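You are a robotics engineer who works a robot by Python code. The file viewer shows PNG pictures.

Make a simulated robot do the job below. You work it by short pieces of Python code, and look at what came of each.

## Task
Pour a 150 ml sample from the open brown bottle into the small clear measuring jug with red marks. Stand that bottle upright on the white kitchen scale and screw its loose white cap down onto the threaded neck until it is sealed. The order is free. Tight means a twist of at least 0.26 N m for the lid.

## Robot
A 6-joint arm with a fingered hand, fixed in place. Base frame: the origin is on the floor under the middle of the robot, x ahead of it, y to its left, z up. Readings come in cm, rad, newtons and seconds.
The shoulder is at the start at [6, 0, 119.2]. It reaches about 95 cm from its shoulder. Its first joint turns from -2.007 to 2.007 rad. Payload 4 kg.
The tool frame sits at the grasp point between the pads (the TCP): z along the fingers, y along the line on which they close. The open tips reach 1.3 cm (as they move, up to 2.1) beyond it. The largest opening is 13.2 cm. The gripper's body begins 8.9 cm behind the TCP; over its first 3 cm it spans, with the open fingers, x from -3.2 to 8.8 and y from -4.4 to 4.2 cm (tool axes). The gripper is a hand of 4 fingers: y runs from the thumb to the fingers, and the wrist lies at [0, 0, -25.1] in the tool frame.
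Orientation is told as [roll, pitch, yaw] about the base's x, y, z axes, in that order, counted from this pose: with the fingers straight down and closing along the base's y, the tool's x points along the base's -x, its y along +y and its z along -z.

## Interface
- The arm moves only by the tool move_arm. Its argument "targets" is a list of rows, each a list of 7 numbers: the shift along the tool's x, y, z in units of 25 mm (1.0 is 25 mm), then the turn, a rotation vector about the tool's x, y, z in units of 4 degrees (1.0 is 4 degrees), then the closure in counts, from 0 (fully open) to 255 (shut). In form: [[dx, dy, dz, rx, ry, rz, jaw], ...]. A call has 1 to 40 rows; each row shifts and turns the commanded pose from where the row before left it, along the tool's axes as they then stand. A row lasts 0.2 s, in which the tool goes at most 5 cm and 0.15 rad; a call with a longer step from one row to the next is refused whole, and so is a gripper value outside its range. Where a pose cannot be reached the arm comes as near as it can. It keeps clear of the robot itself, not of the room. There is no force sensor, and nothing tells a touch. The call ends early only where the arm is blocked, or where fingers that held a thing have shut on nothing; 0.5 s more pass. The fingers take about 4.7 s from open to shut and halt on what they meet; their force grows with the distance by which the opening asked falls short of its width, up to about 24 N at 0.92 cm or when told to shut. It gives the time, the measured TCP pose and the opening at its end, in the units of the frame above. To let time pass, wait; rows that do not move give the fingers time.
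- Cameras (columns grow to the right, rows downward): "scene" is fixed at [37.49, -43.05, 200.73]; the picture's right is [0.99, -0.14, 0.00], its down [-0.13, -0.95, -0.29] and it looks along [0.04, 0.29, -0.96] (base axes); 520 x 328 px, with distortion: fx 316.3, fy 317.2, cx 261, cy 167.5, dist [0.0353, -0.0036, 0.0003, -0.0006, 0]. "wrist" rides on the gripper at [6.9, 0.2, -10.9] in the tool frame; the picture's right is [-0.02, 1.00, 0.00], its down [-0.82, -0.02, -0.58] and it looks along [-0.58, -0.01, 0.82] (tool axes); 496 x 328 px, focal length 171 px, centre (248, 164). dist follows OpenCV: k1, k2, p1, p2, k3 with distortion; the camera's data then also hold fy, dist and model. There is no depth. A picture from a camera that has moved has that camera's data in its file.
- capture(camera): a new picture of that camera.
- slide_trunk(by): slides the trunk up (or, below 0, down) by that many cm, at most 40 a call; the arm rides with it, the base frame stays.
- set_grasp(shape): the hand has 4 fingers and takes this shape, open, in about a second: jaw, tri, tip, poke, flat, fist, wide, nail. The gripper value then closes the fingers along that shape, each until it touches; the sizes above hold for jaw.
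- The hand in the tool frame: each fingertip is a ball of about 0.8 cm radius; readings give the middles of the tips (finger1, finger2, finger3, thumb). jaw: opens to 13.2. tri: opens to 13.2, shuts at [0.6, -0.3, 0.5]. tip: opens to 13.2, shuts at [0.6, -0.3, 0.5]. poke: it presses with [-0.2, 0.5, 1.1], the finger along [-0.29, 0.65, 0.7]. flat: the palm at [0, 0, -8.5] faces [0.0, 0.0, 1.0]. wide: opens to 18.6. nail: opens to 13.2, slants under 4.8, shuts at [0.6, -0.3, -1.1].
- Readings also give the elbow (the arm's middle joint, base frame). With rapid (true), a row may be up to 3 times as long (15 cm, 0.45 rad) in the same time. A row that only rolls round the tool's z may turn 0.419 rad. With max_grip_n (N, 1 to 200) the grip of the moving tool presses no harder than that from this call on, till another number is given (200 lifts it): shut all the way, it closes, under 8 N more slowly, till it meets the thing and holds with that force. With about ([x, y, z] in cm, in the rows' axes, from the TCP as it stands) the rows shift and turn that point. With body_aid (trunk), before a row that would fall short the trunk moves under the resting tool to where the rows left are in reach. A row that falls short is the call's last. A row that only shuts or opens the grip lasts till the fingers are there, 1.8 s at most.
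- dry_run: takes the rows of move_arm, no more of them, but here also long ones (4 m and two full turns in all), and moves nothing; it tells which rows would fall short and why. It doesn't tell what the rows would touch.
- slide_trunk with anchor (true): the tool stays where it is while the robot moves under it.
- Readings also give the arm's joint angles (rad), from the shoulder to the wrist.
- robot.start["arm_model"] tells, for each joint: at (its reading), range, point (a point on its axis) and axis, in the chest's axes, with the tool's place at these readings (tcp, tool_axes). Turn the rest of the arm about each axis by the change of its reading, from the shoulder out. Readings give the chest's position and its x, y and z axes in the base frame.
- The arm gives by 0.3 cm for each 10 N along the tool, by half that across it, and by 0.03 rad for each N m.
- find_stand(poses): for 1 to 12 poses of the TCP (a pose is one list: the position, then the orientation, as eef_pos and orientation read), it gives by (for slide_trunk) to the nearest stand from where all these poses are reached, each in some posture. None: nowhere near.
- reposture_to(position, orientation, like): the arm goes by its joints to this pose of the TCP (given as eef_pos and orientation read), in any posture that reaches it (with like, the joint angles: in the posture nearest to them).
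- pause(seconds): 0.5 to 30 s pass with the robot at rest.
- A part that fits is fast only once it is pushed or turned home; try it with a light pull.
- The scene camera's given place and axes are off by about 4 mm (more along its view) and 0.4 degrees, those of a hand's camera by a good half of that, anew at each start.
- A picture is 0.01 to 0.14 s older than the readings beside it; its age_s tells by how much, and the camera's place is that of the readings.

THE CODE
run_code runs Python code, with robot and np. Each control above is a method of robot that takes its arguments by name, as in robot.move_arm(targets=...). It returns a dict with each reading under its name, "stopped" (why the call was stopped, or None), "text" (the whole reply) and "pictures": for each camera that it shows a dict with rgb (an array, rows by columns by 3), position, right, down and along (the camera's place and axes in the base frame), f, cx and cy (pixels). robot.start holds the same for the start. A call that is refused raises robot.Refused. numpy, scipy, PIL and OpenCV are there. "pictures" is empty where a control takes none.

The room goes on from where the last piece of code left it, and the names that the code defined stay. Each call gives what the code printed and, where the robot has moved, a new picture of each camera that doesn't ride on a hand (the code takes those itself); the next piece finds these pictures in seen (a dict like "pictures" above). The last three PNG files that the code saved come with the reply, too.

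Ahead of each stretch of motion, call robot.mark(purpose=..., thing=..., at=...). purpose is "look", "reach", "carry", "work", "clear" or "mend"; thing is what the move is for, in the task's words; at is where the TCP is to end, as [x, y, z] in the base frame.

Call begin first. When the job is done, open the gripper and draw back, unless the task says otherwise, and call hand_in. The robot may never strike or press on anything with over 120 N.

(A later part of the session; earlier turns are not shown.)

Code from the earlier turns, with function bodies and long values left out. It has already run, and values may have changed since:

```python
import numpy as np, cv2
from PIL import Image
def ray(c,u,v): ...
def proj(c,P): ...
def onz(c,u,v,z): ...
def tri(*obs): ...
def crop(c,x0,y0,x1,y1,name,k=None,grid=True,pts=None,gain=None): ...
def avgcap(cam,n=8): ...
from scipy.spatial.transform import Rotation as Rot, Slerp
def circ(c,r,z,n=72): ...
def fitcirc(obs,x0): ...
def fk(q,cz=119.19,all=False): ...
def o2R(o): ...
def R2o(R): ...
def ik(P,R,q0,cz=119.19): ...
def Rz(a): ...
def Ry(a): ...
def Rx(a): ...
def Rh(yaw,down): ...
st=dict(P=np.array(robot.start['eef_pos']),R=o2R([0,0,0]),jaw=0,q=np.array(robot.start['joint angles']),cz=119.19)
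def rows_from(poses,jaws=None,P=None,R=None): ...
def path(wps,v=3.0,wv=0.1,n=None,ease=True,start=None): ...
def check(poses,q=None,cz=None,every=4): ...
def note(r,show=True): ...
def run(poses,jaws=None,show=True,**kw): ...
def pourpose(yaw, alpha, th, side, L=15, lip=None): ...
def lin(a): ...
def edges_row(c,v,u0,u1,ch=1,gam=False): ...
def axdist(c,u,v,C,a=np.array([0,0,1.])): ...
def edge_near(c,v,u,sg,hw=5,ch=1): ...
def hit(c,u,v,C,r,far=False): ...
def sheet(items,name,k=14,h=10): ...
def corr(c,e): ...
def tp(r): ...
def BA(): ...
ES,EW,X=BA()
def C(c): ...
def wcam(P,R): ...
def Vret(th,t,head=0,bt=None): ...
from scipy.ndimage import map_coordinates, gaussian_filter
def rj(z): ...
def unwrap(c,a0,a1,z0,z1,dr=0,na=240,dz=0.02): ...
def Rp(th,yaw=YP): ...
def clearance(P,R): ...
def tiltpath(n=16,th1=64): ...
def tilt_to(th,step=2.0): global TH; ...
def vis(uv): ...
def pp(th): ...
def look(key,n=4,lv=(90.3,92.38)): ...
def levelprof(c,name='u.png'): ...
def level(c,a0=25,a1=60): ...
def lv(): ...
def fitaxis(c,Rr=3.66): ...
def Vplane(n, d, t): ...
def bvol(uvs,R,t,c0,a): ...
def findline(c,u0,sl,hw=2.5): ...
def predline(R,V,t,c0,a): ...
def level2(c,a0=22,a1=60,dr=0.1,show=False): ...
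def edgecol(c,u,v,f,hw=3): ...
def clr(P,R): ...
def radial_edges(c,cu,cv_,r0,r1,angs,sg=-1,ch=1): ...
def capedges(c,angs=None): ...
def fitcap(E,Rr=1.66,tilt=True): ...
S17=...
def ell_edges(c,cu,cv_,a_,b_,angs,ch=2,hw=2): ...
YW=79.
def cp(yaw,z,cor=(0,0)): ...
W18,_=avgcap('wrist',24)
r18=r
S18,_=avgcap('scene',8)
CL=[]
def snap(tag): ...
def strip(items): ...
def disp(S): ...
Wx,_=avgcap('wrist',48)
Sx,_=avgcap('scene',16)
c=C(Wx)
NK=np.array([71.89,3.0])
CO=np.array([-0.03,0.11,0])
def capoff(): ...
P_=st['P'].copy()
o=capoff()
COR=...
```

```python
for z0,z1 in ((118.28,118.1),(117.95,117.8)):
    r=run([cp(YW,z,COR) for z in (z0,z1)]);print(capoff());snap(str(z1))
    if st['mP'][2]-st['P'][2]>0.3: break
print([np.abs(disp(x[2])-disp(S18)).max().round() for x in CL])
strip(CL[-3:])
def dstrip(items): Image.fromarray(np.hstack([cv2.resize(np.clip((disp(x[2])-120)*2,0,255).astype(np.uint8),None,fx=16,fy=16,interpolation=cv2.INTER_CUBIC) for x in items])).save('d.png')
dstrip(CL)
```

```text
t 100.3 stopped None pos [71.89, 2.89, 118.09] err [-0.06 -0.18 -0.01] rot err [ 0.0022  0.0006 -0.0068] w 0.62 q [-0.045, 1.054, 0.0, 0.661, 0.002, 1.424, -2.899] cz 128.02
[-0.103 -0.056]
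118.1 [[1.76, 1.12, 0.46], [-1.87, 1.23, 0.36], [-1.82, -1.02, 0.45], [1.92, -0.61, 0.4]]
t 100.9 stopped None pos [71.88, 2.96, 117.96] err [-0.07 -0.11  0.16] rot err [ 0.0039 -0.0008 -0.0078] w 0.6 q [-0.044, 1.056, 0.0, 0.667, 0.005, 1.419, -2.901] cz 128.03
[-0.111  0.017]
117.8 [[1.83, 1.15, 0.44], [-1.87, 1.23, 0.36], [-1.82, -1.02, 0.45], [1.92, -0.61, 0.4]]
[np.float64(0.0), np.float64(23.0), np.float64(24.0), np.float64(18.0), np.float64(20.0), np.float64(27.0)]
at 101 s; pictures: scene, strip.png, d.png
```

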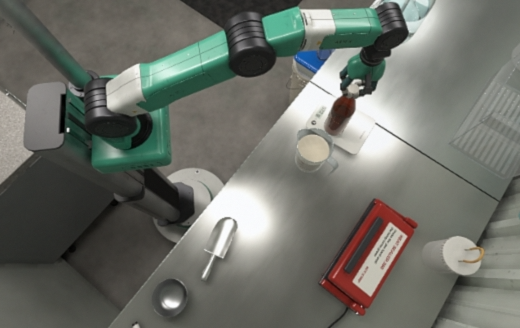

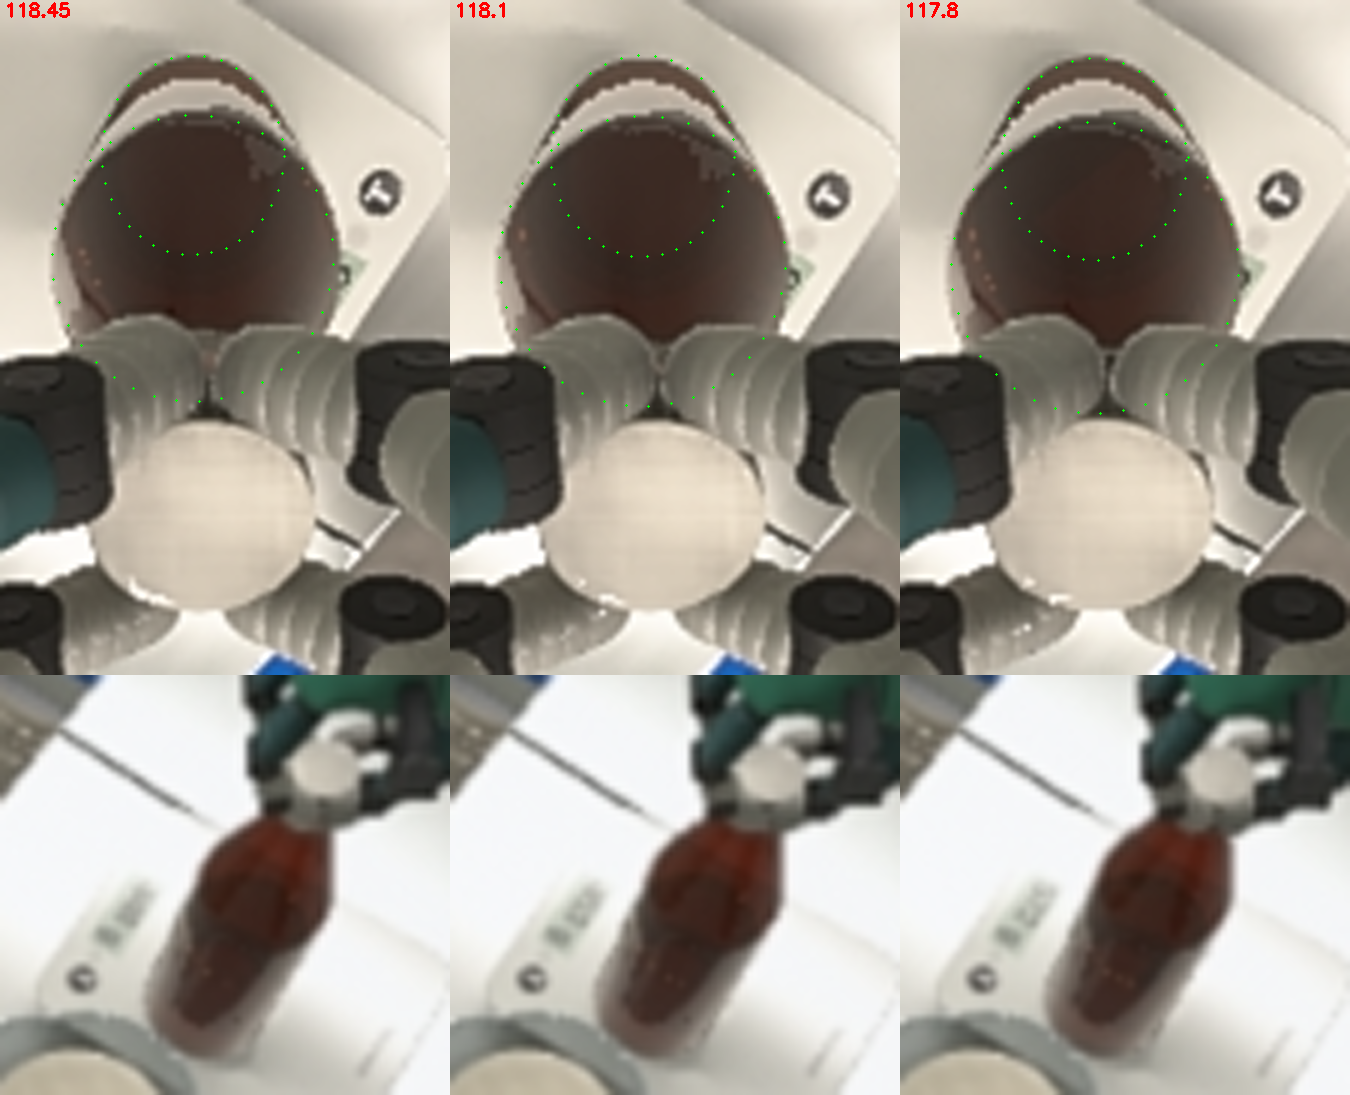

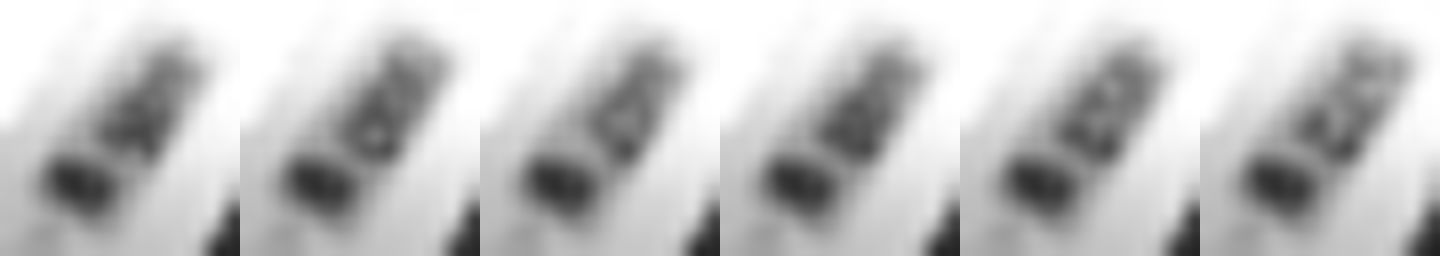

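```python
robot.mark(purpose='work',thing='screw the white cap onto the bottle',at=[71.9,3.0,117.6])
COR=np.array([0.03,0.09]);ZC=117.8
def turn_to(yaw,z,step=12):
    global YW,ZC
    n=max(1,int(np.ceil(abs(yaw-YW)/step)));f=np.arange(1,n+1)/n
    r=run([cp(YW+(yaw-YW)*t,ZC+(z-ZC)*np.sqrt(t),COR) for t in f]);YW=yaw;ZC=z;print(capoff());snap(f'{yaw} {z}');return r
r=turn_to(-11,117.5)
if abs(st['mP'][2]-117.9)<.25 and np.linalg.norm(capoff())<.3 and Rot.from_matrix(st['mR']@st['R'].T).magnitude()<.02: r=turn_to(-101,117.25)
strip(CL[-3:]);dstrip(CL[-3:])
```

```text
t 103.0 stopped None pos [71.96, 2.87, 117.85] err [ 0.09 -0.12  0.35] rot err [ 0.0059 -0.0062  0.001 ] w 0.61 q [-0.042, 1.051, 0.0, 0.681, 0.005, 1.405, -1.337] cz 128.03
[ 0.129 -0.019]
-11 117.5 [[1.8, 1.08, 0.43], [-1.84, 1.08, 0.39], [-1.82, -1.02, 0.45], [2.05, -0.51, 0.32]]
t 105.0 stopped None pos [71.81, 3.05, 117.61] err [-0.01 -0.09  0.36] rot err [-0.0078 -0.0036  0.0048] w 0.61 q [-0.049, 1.054, 0.0, 0.675, -0.007, 1.408, 0.239] cz 128.01
[ 0.028 -0.011]
-101 117.25 [[1.8, 1.08, 0.43], [-1.84, 1.08, 0.39], [-1.82, -1.02, 0.45], [2.05, -0.51, 0.32]]
at 105 s; pictures: scene, strip.png, d.png
```

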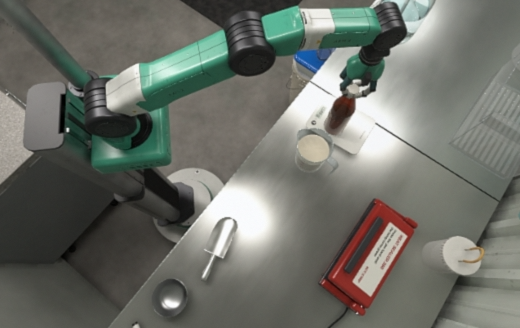

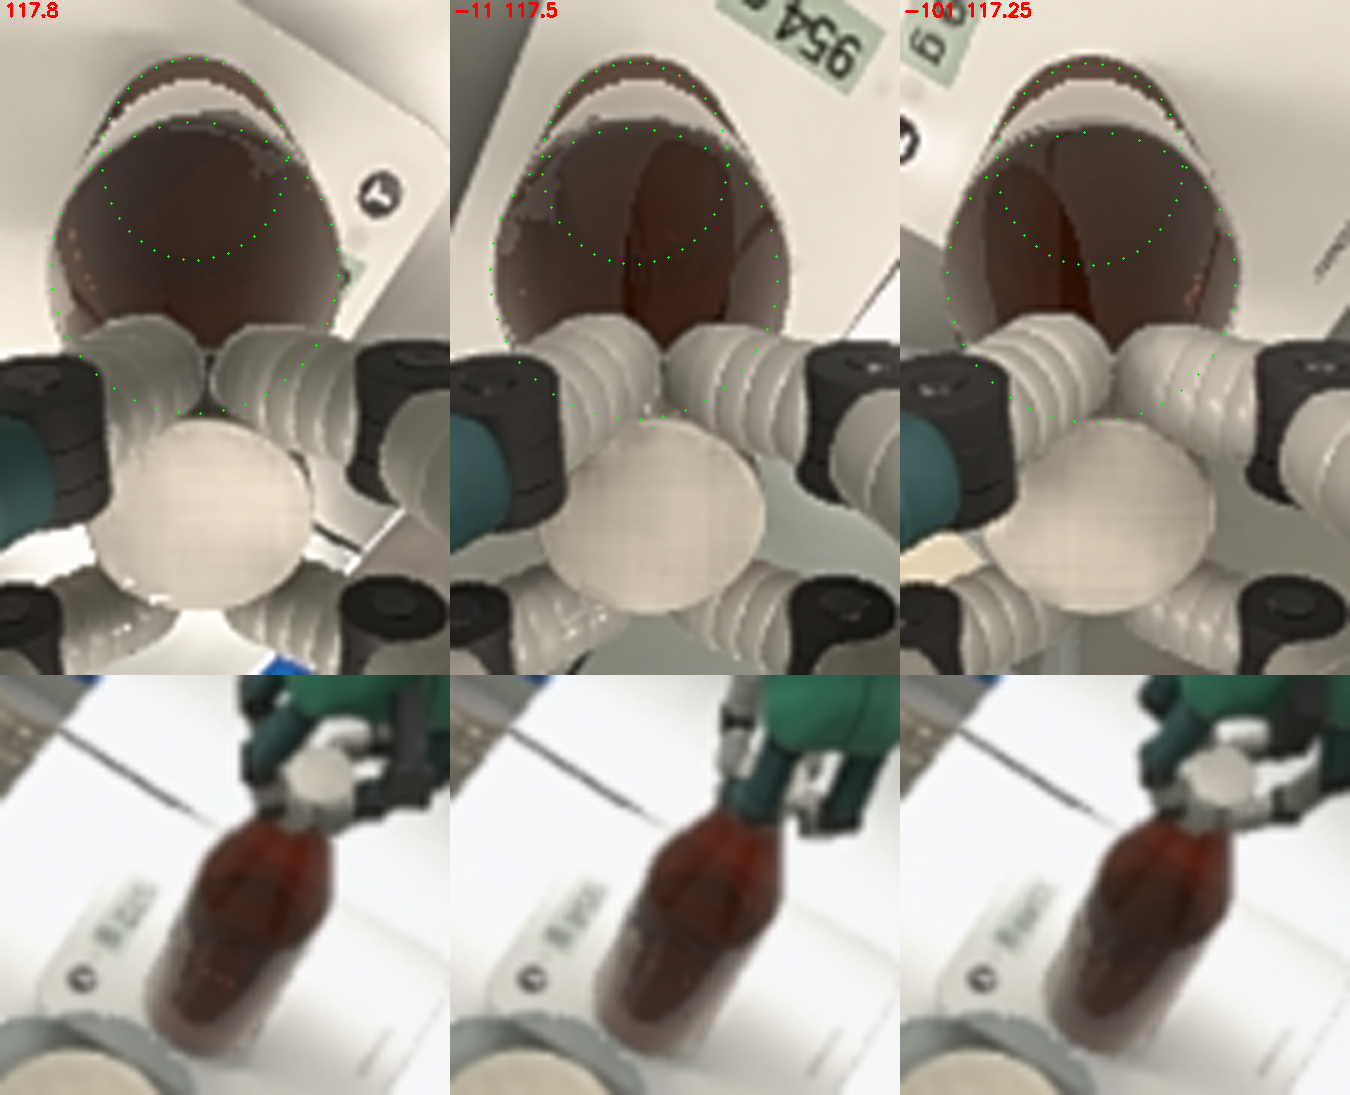

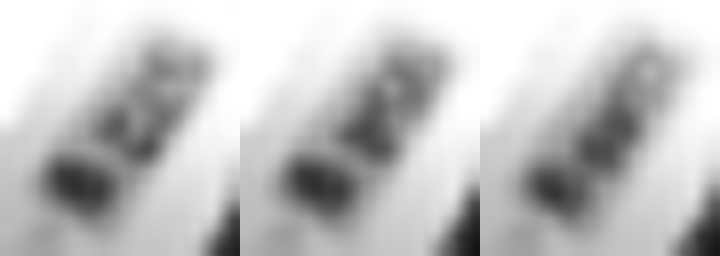

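```python
DC=(X['digit']+X['digit2'])/2;DU=X['digit']-X['digit2'];DU=np.array([-0.66,-0.75,0]);DV=np.array([-0.75,0.66,0])
def readdisp(items,name='d.png'):
    T=[]
    for tag,Wx,Sx,rr in items:
        c=C(Wx);a,b=np.meshgrid(np.linspace(-4.5,7,460),np.linspace(-2,2,160))
        uv=proj(c,(np.r_[DC[:2],91.9]+a[...,None]*DU+b[...,None]*DV).reshape(-1,3))
        t=np.stack([map_coordinates(Wx['rgb'][...,k],[uv[:,1]-.5,uv[:,0]-.5],order=3).reshape(a.shape) for k in range(3)],-1).clip(0,255).astype(np.uint8).copy()
        cv2.putText(t,tag,(3,14),0,.5,(255,0,0),1);T.append(t)
    Image.fromarray(np.vstack(T)).save(name)
readdisp(CL[-2:])
def knuckles(Wx):
    g=Wx['rgb'].mean(2);out=[]
    def e(v0,v1,u,sg):
        row=g[v0:v1].mean(0);d=np.diff(row)*sg;i=u-5+np.argmax(d[u-5:u+5]);k=np.arange(i-1,i+2);w_=np.clip(d[k],0,None);return (w_*(k+1)).sum()/w_.sum()
    return np.round([e(132,140,232,1),e(130,138,281,-1),e(174,181,222,1),e(173,180,278,-1)],2)
for x in CL: print(x[0],knuckles(x[1]),fitcap(ell_edges(x[1],250.6,153.2,22.3,19.6,np.r_[-100:176:6],0,1.8),1.68,False)[0][:3],x[3]['eef_pos'][2])
crop(CL[-1][1],0,0,496,328,'w.png',k=3)
```

```text
119.45 [230.85 281.94 221.93 278.66] [ 0.036  0.118 -0.224] 119.65
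118.55 [231.2  281.47 221.98 278.61] [-0.019  0.103 -0.215] 118.93
118.88 [231.57 281.45 222.51 278.23] [ 0.026  0.103 -0.238] 118.94
118.45 [231.57 281.45 222.51 278.23] [ 0.011  0.103 -0.22 ] 118.58
118.1 [231.57 281.42 222.52 278.23] [ 0.012  0.106 -0.217] 118.09
117.8 [231.28 281.42 222.3  278.23] [ 0.047  0.088 -0.256] 117.96
-11 117.5 [232.36 281.42 222.46 278.12] [ 0.074  0.1   -0.299] 117.85
-101 117.25 [232.32 281.26 222.3  277.89] [ 0.09   0.054 -0.32 ] 117.61
at 105 s; pictures: d.png, w.png
```

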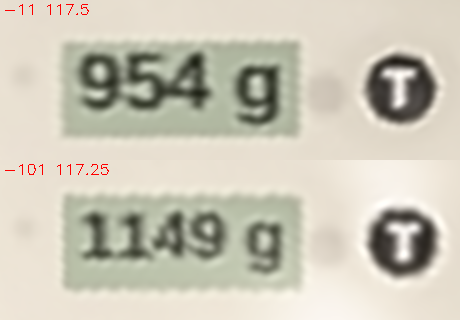

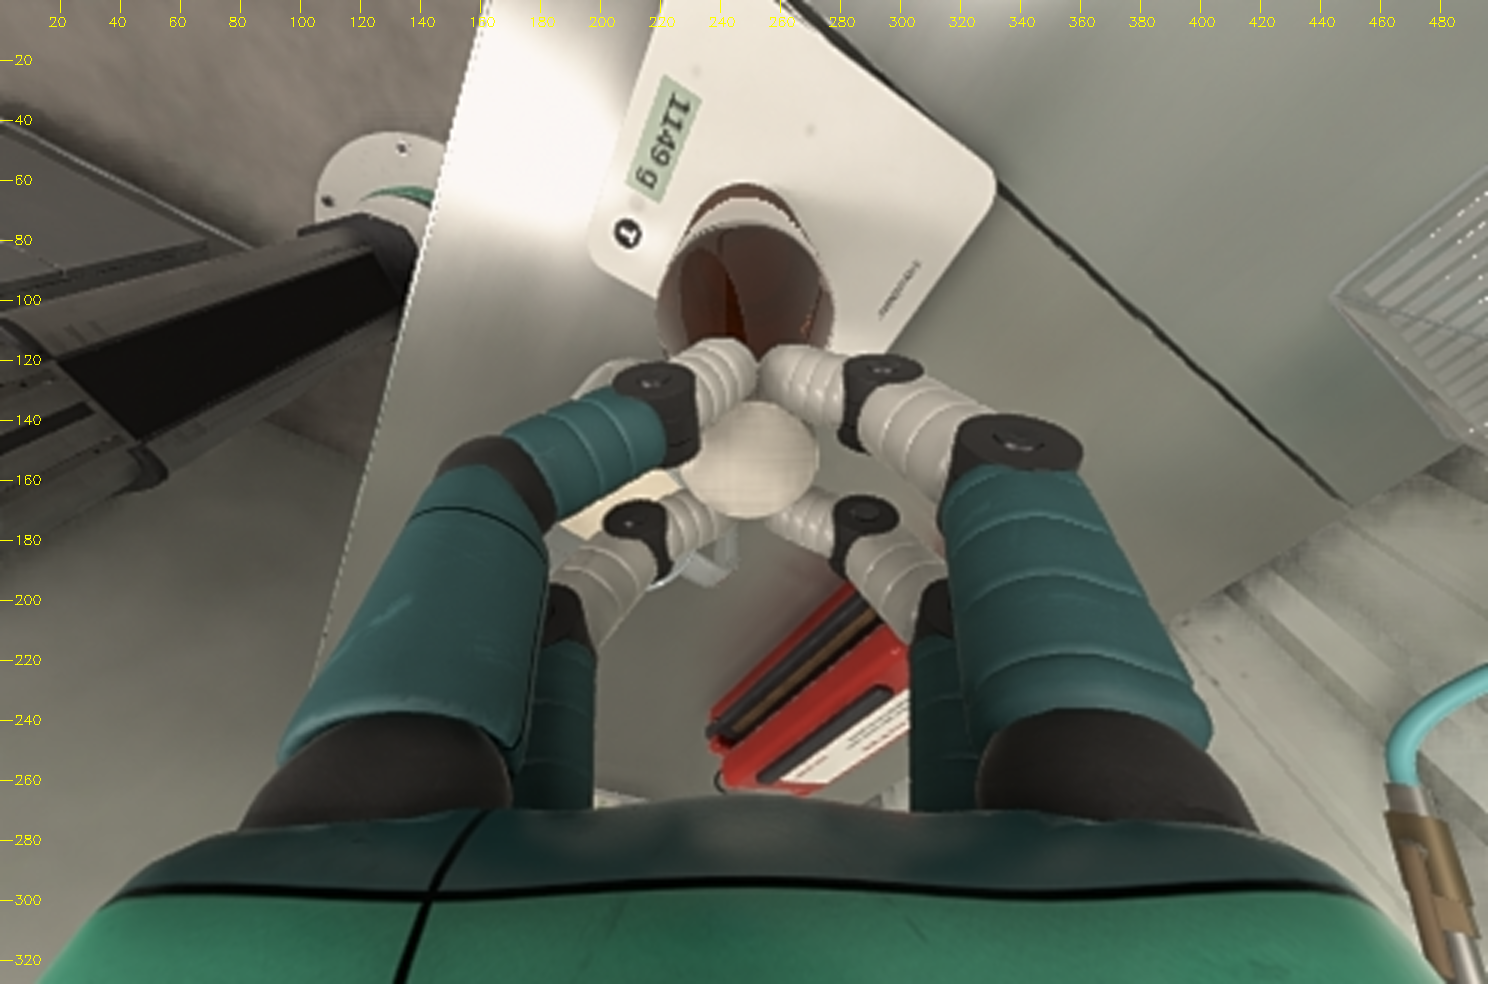

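```python
def report(n=3):
    for x in CL[-n:]:
        cf=fitcap(ell_edges(x[1],250.6,153.8,22.4,19.6,np.r_[-100:176:6],0,2.2),1.68,False)[0][:3]
        print(x[0],knuckles(x[1]),cf,'cap top',round(x[3]['eef_pos'][2]-cf[2],2))
    strip(CL[-3:]);readdisp(CL[-n:])
r=turn_to(-151,116.7,10)
report()
```

```text
Traceback (most recent call last):
  File "code51", line 6, in <module>
    r=turn_to(-151,116.7,10)
  File "code49", line 6, in turn_to
    r=run([cp(YW+(yaw-YW)*t,ZC+(z-ZC)*np.sqrt(t),COR) for t in f]);YW=yaw;ZC=z;print(capoff());snap(f'{yaw} {z}');return r
  File "code5", line 43, in run
    r=robot.move_arm(targets=rows,**kw)
Refused: row 1 steps farther than a row can; nothing moved
at 105 s; pictures: scene
```

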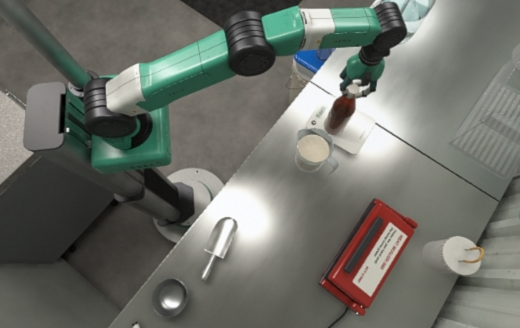

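```python
r=turn_to(-151,116.7,8)
report()
```

```text
t 106.8 stopped None pos [71.89, 3.09, 117.6] err [-0.   -0.11  0.9 ] rot err [-0.0017 -0.0032 -0.0016] w 0.65 q [-0.047, 1.056, 0.0, 0.679, -0.002, 1.403, 1.112] cz 128.02
[ 0.031 -0.023]
-151 116.7 [[1.79, 1.03, 0.41], [-1.82, 1.04, 0.32], [-1.82, -1.02, 0.45], [2.05, -0.51, 0.32]]
-11 117.5 [232.36 281.42 222.46 278.12] [ 0.076  0.097 -0.305] cap top 118.16
-101 117.25 [232.32 281.26 222.3  277.89] [ 0.088  0.052 -0.319] cap top 117.93
-151 116.7 [232.21 281.03 222.5  277.38] [ 0.092 -0.012 -0.366] cap top 117.97
at 107 s; pictures: scene, strip.png, d.png
```

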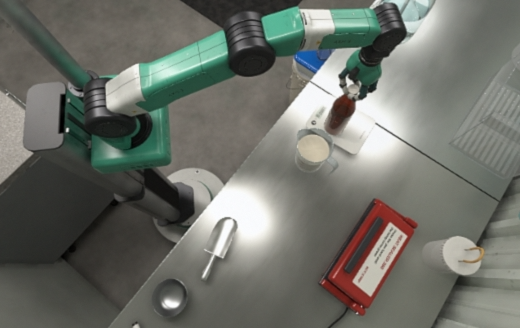

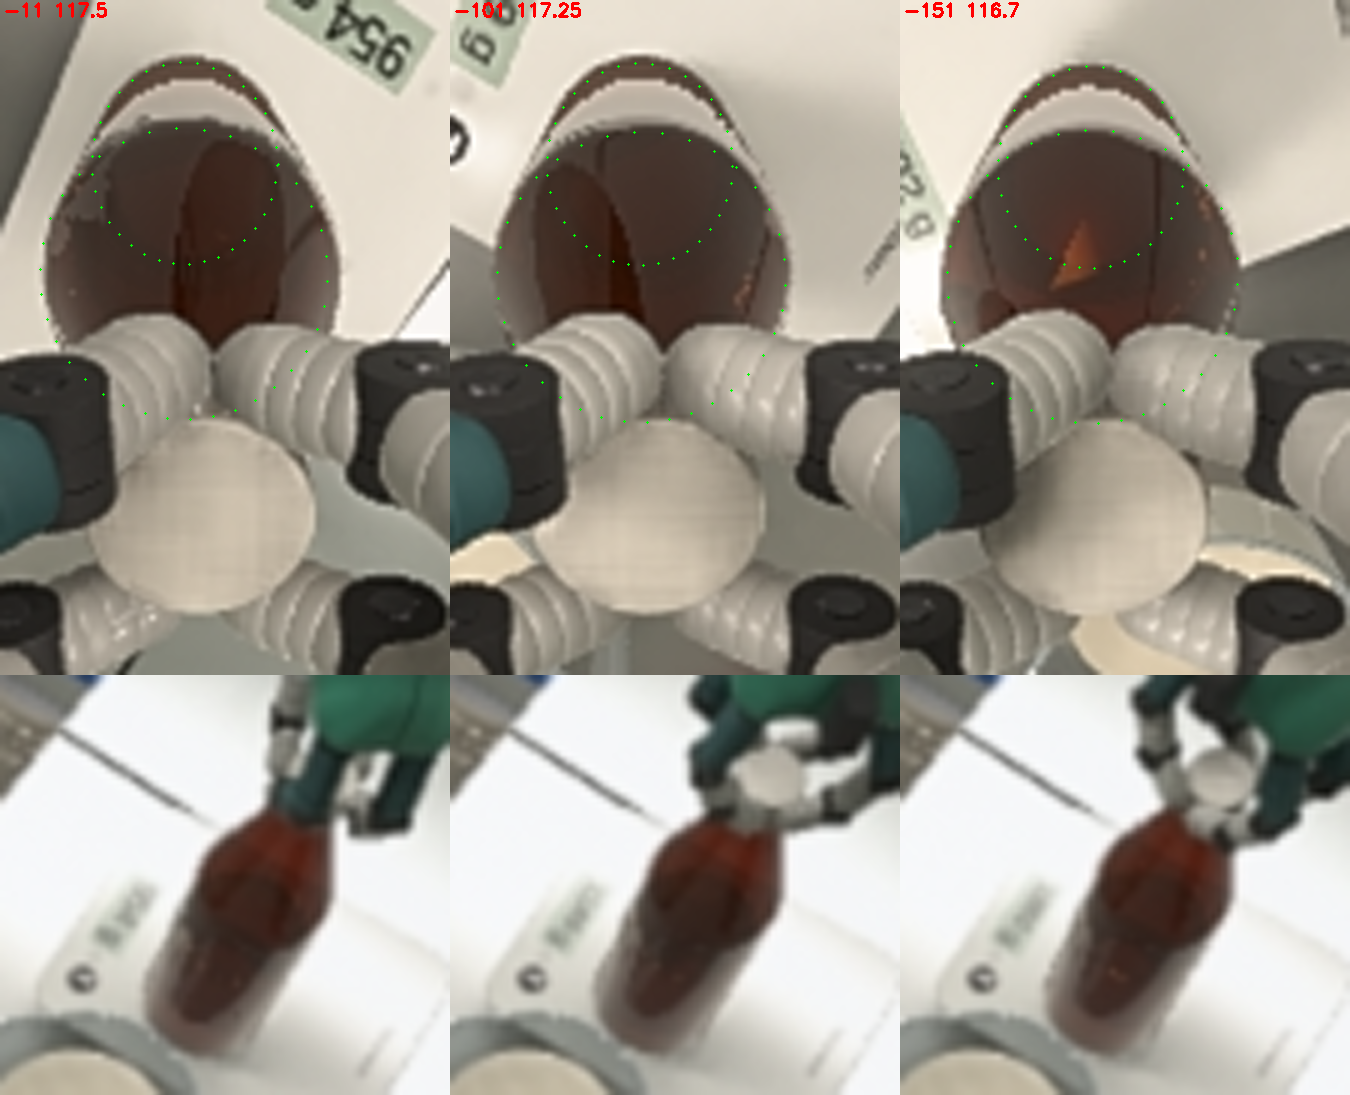

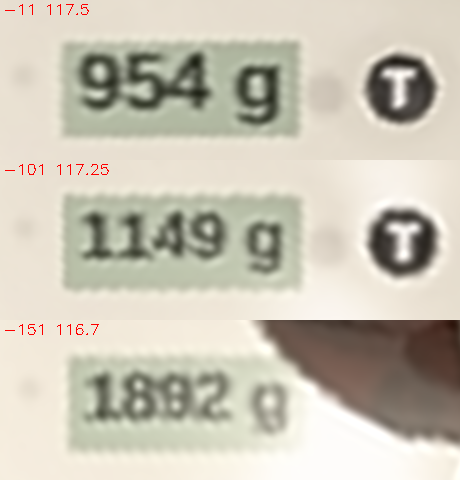

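```python
CO=np.array([0.0,0.04,0]);COR=np.array([0.02,0.11])
def j7err():
    q,_=ik(st['P'],st['R'],st['q'],st['cz']);return (st['q']-q).round(4)
print(j7err())
r=turn_to(-199,116.1,8);print(j7err())
report()
```

```text
[ 0.002  -0.0008  0.     -0.0285 -0.002   0.0256 -0.0017]
t 108.7 stopped None pos [71.83, 3.0, 117.43] err [-0.09 -0.15  1.33] rot err [ 0.004  -0.0067 -0.001 ] w 0.52 q [-0.045, 1.054, 0.0, 0.696, 0.003, 1.389, 1.948] cz 127.87
[-0.064 -0.032]
-199 116.1 [[1.8, 1.01, 0.29], [-1.72, 0.82, 0.21], [-1.75, -1.02, 0.26], [2.14, 0.4, -0.08]]
[ 0.0032 -0.0062  0.     -0.019   0.003   0.0225 -0.0026]
-101 117.25 [232.32 281.26 222.3  277.89] [ 0.088  0.052 -0.319] cap top 117.93
-151 116.7 [232.21 281.03 222.5  277.38] [ 0.092 -0.012 -0.366] cap top 117.97
-199 116.1 [227.34 280.24 221.66 274.49] [ 0.07  -0.028 -0.479] cap top 117.91
at 109 s; pictures: scene, strip.png, d.png
```

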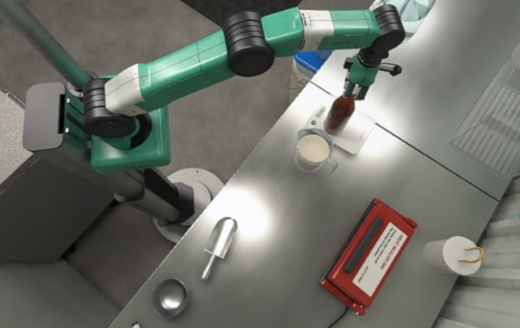

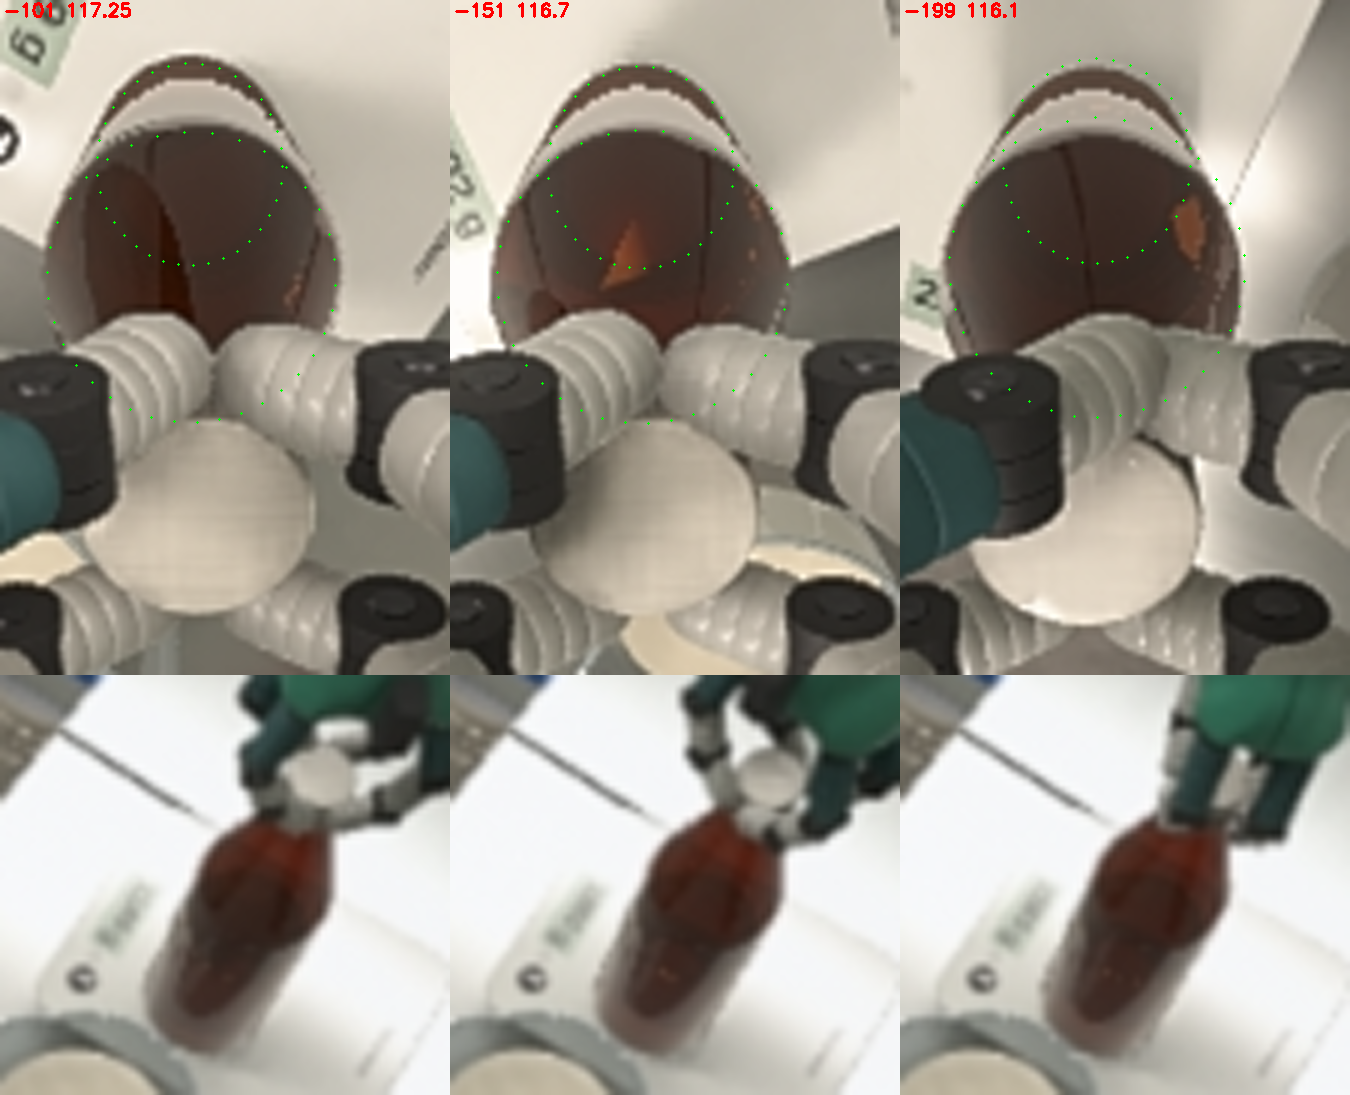

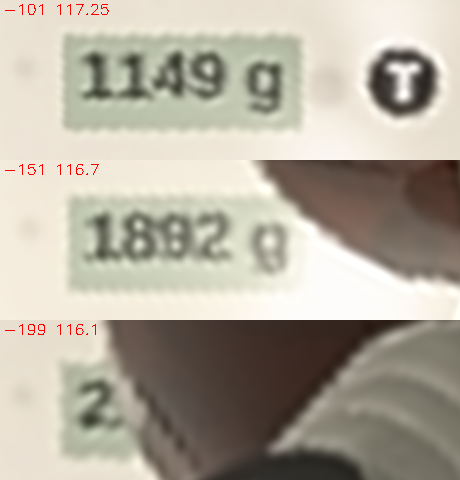

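```python
crop(CL[-1][1],190,100,310,200,'w0.png')
CO=np.array([-0.02,-0.05,0]);COR=np.array([0.04,0.13])
r=turn_to(-227,116.1,7);print(j7err())
crop(CL[-1][1],190,100,310,200,'w.png')
strip(CL[-3:])
```

```text
t 110.0 stopped None pos [71.79, 2.94, 117.38] err [-0.12 -0.14  1.28] rot err [ 0.0035 -0.0022  0.0027] w 0.41 q [-0.044, 1.059, 0.0, 0.682, 0.003, 1.4, 2.433] cz 127.87
[-0.074 -0.006]
-227 116.1 [[1.82, 0.96, 0.29], [-1.8, 0.74, 0.22], [-1.75, -1.02, 0.26], [2.14, 0.4, -0.08]]
[ 0.0032 -0.0002  0.     -0.0351  0.003   0.0346 -0.0053]
at 110 s; pictures: scene, w0.png, w.png, strip.png
```

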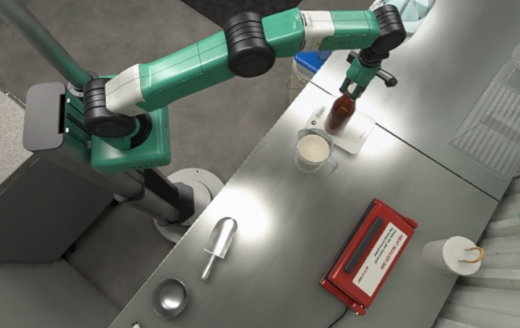

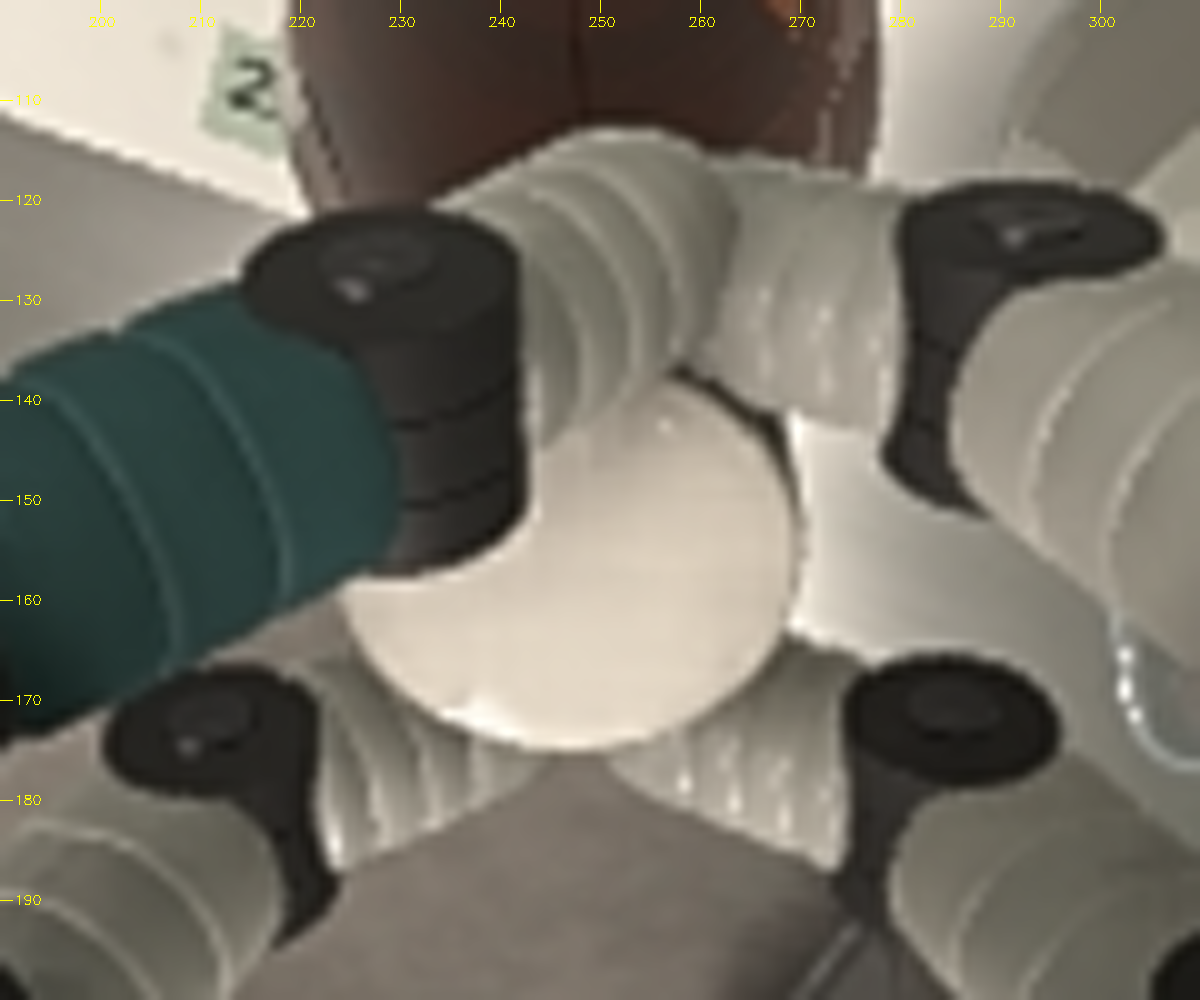

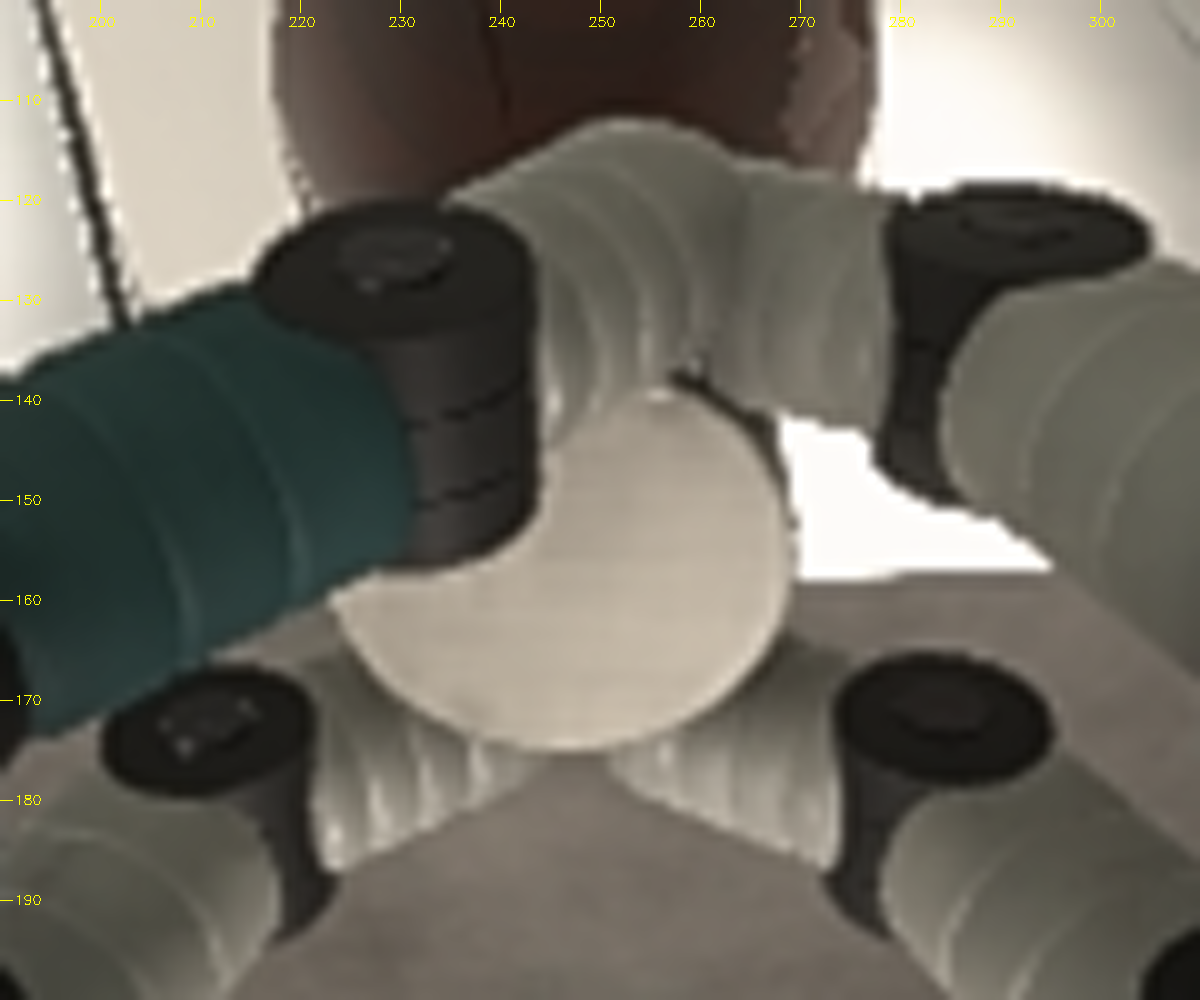

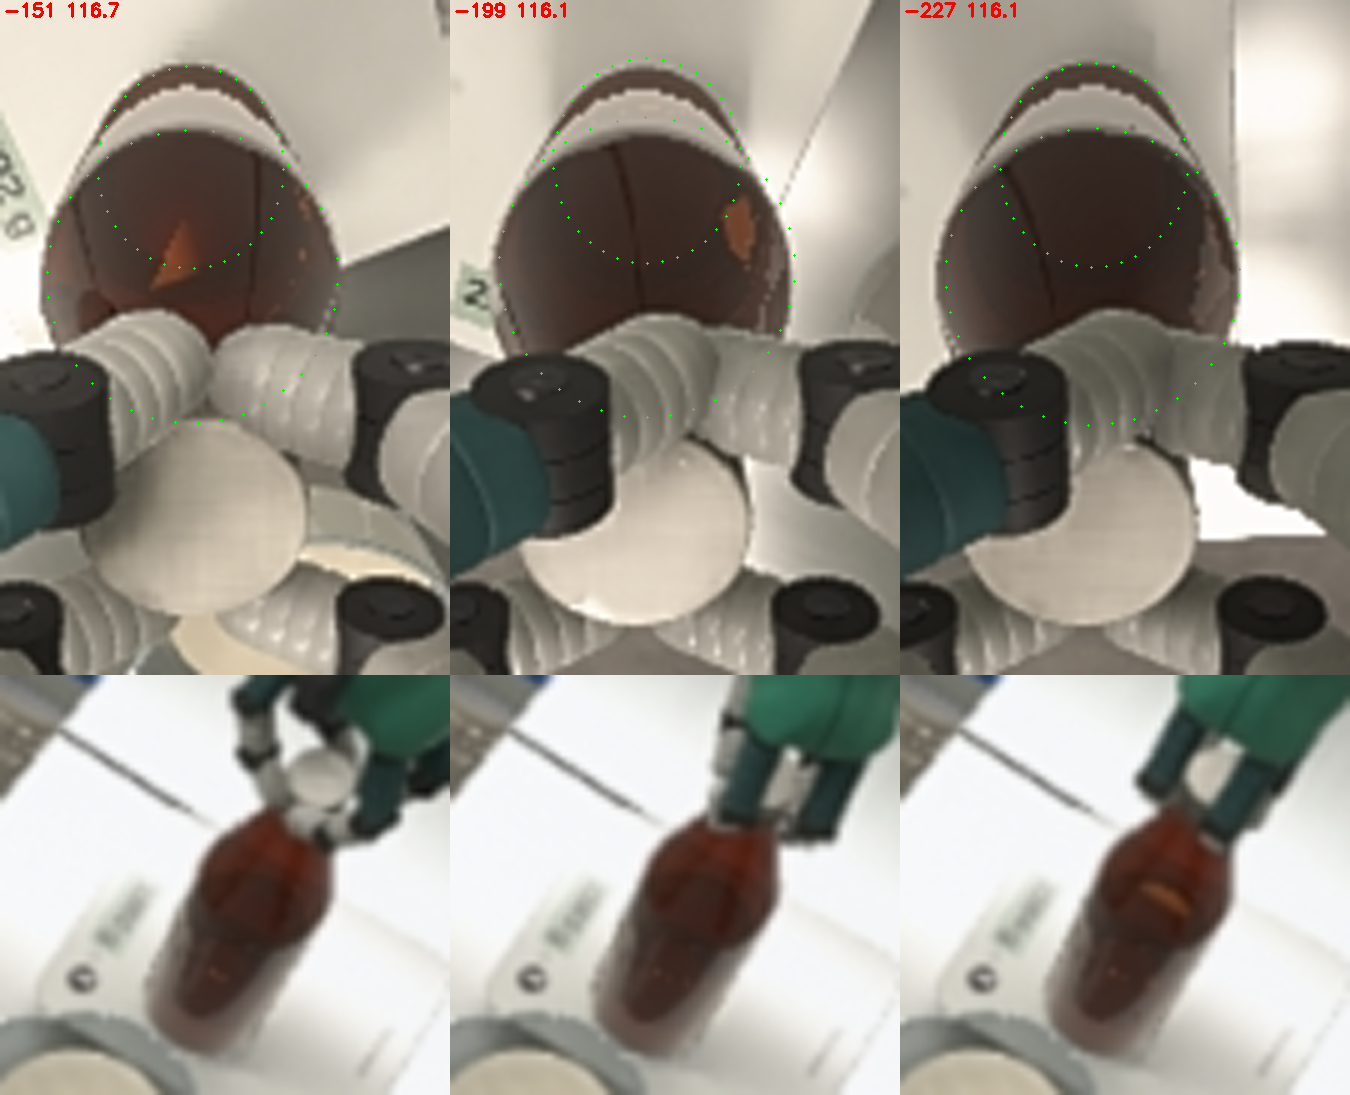

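```python
CO=np.array([-0.04,-0.12,0])
r=turn_to(-256,116.05,6);print(j7err())
crop(CL[-1][1],190,100,310,200,'w.png')
strip(CL[-3:]);dstrip(CL[-5:])
```

```text
t 111.3 stopped None pos [71.7, 3.1, 117.36] err [-0.12  0.04  1.31] rot err [ 0.0075 -0.0053  0.0068] w 0.4 q [-0.044, 1.054, 0.0, 0.696, 0.009, 1.389, 2.932] cz 127.87
[-0.076  0.179]
-256 116.05 [[1.82, 0.96, 0.29], [-1.8, 0.74, 0.22], [-1.75, -1.02, 0.26], [2.14, 0.4, -0.08]]
[ 0.003  -0.001   0.     -0.0319  0.009   0.0303 -0.0122]
at 111 s; pictures: scene, w.png, strip.png, d.png
```

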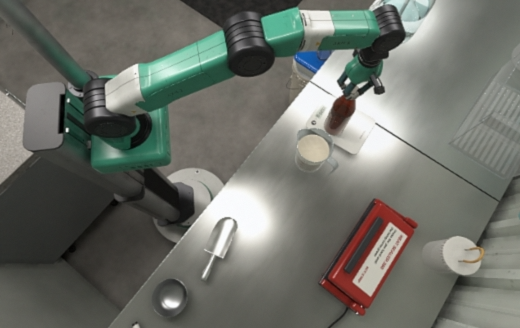

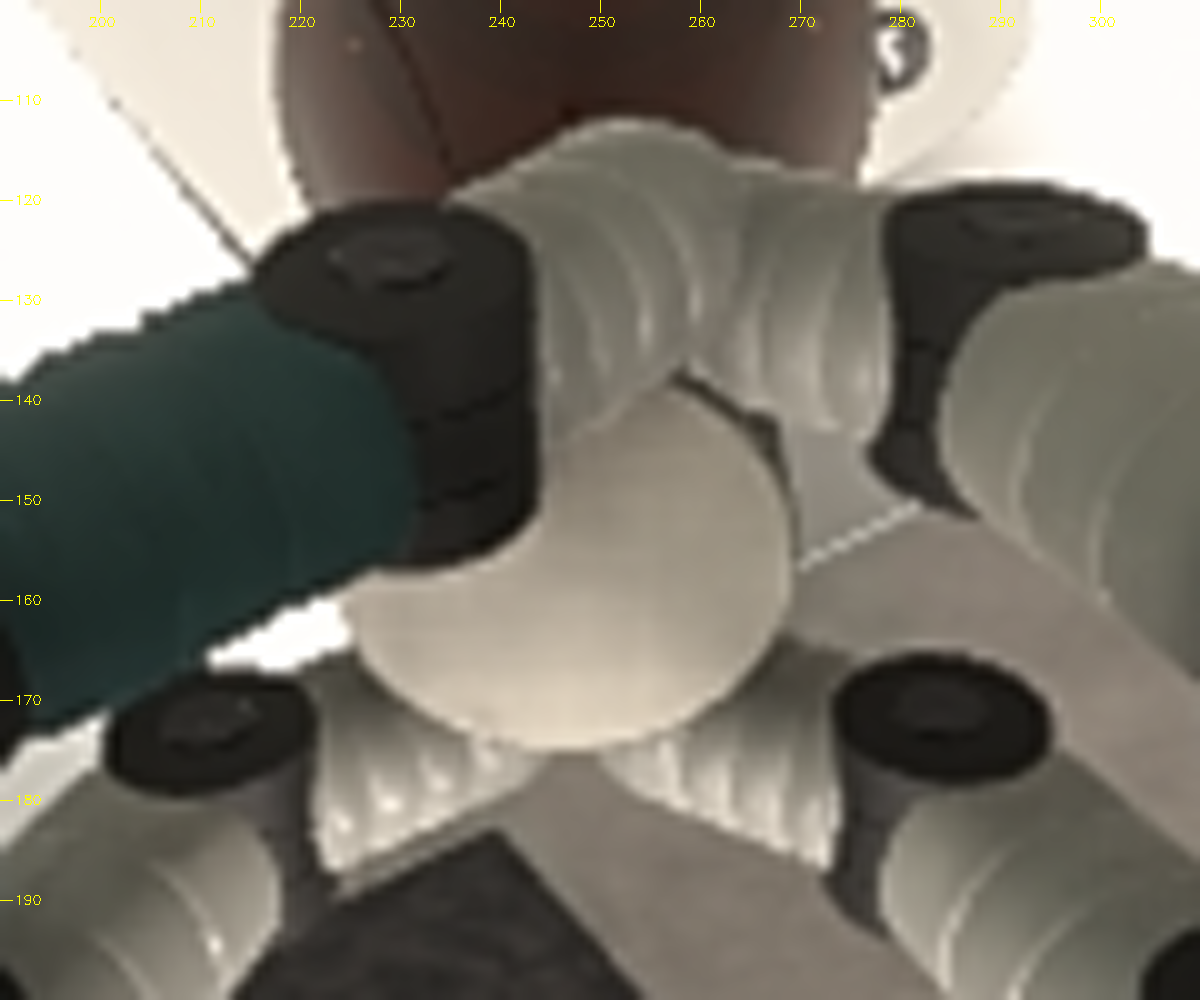

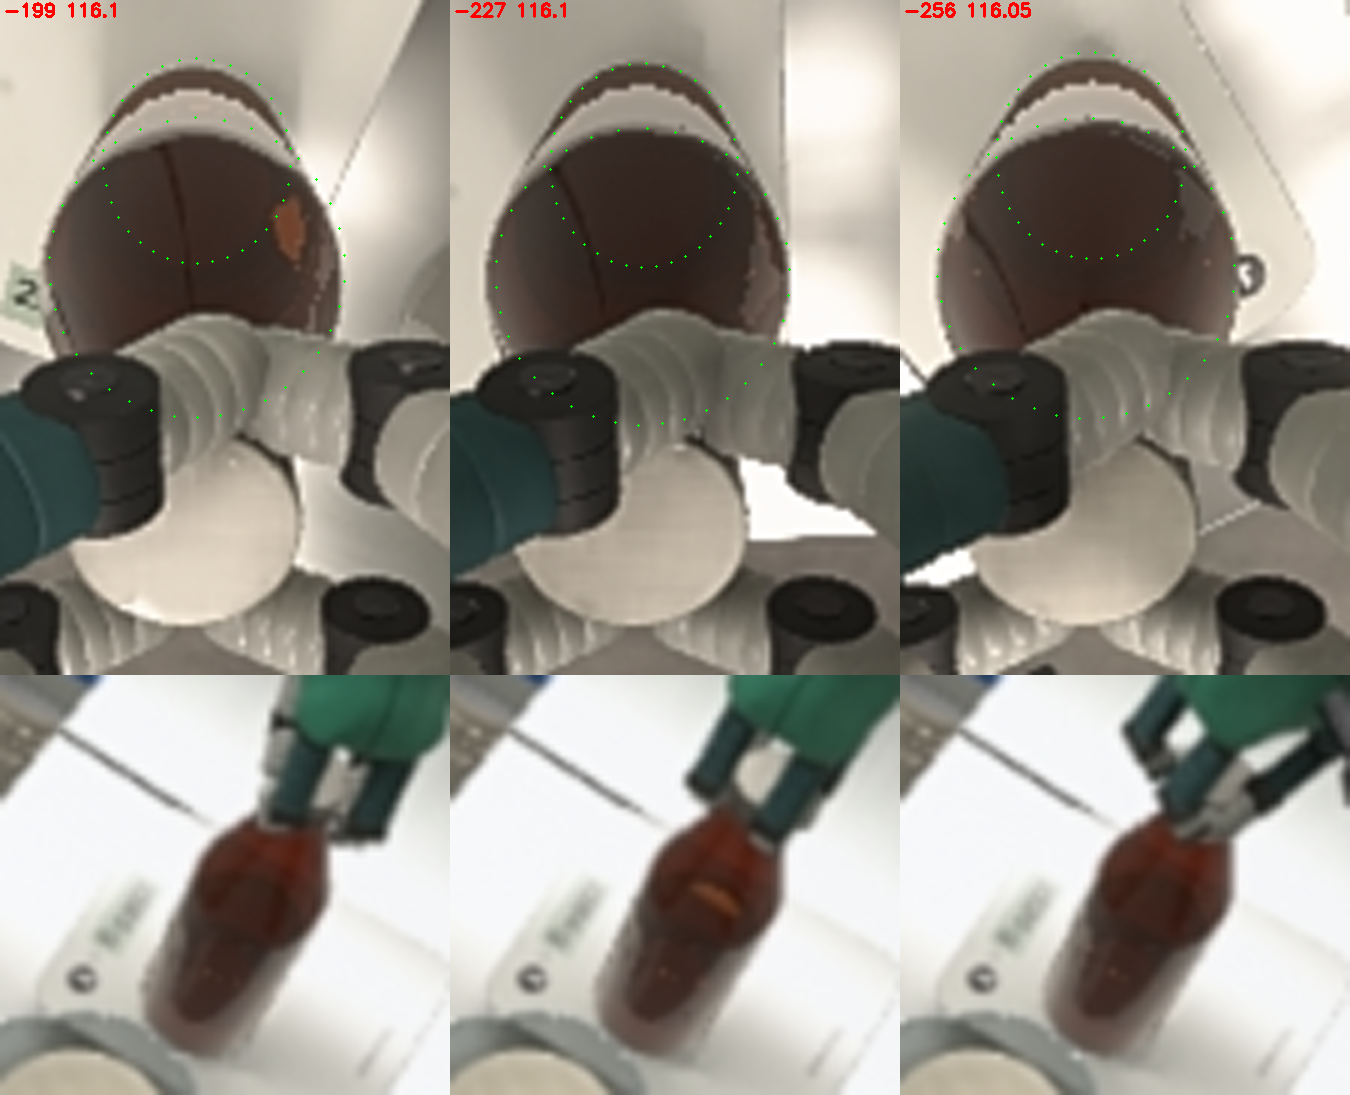

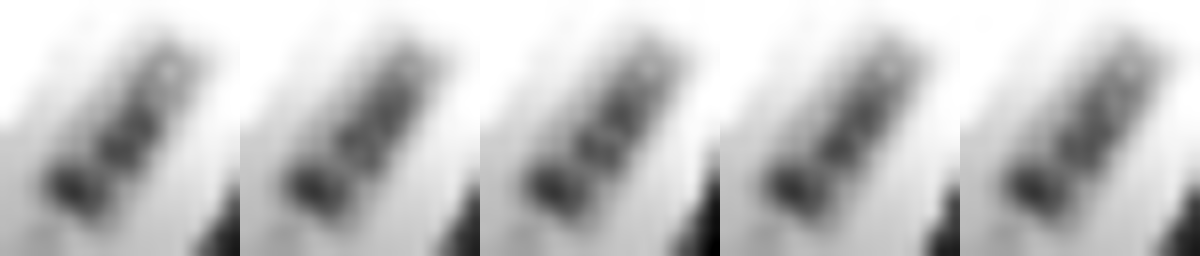

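```python
robot.mark(purpose='work',thing='regrip the white cap to finish tightening',at=[71.9,3.0,117.6])
P_=st['P'].copy();R_=st['R']
r=run([(np.r_[P_[:2],z],R_) for z in (116.6,117.1,117.45)]+[(np.r_[P_[:2],117.45],R_)],[255,255,245,178]);print(j7err(),r['fingertips']);ZC=117.45
snap('open')
Wo,_=avgcap('wrist',24);ro=r
crop(Wo,205,95,295,185,'w.png')
crop(CL[-1][2],310,55,390,145,'s.png')
```

```text
t 113.7 stopped None pos [71.92, 3.07, 117.77] err [0.1  0.01 0.32] rot err [0.0029 0.0007 0.0009] w 3.91 q [-0.045, 1.054, 0.0, 0.677, 0.002, 1.412, 2.941] cz 127.91
[ 0.002   0.004   0.     -0.0169  0.002   0.0142 -0.0032] [[1.85, 2.4, 0.51], [-1.75, 2.32, 0.51], [-1.79, -2.0, 0.34], [2.05, -3.12, 0.57]]
open [[1.85, 2.4, 0.51], [-1.75, 2.32, 0.51], [-1.79, -2.0, 0.34], [2.05, -3.12, 0.57]]
at 114 s; pictures: scene, w.png, s.png
```

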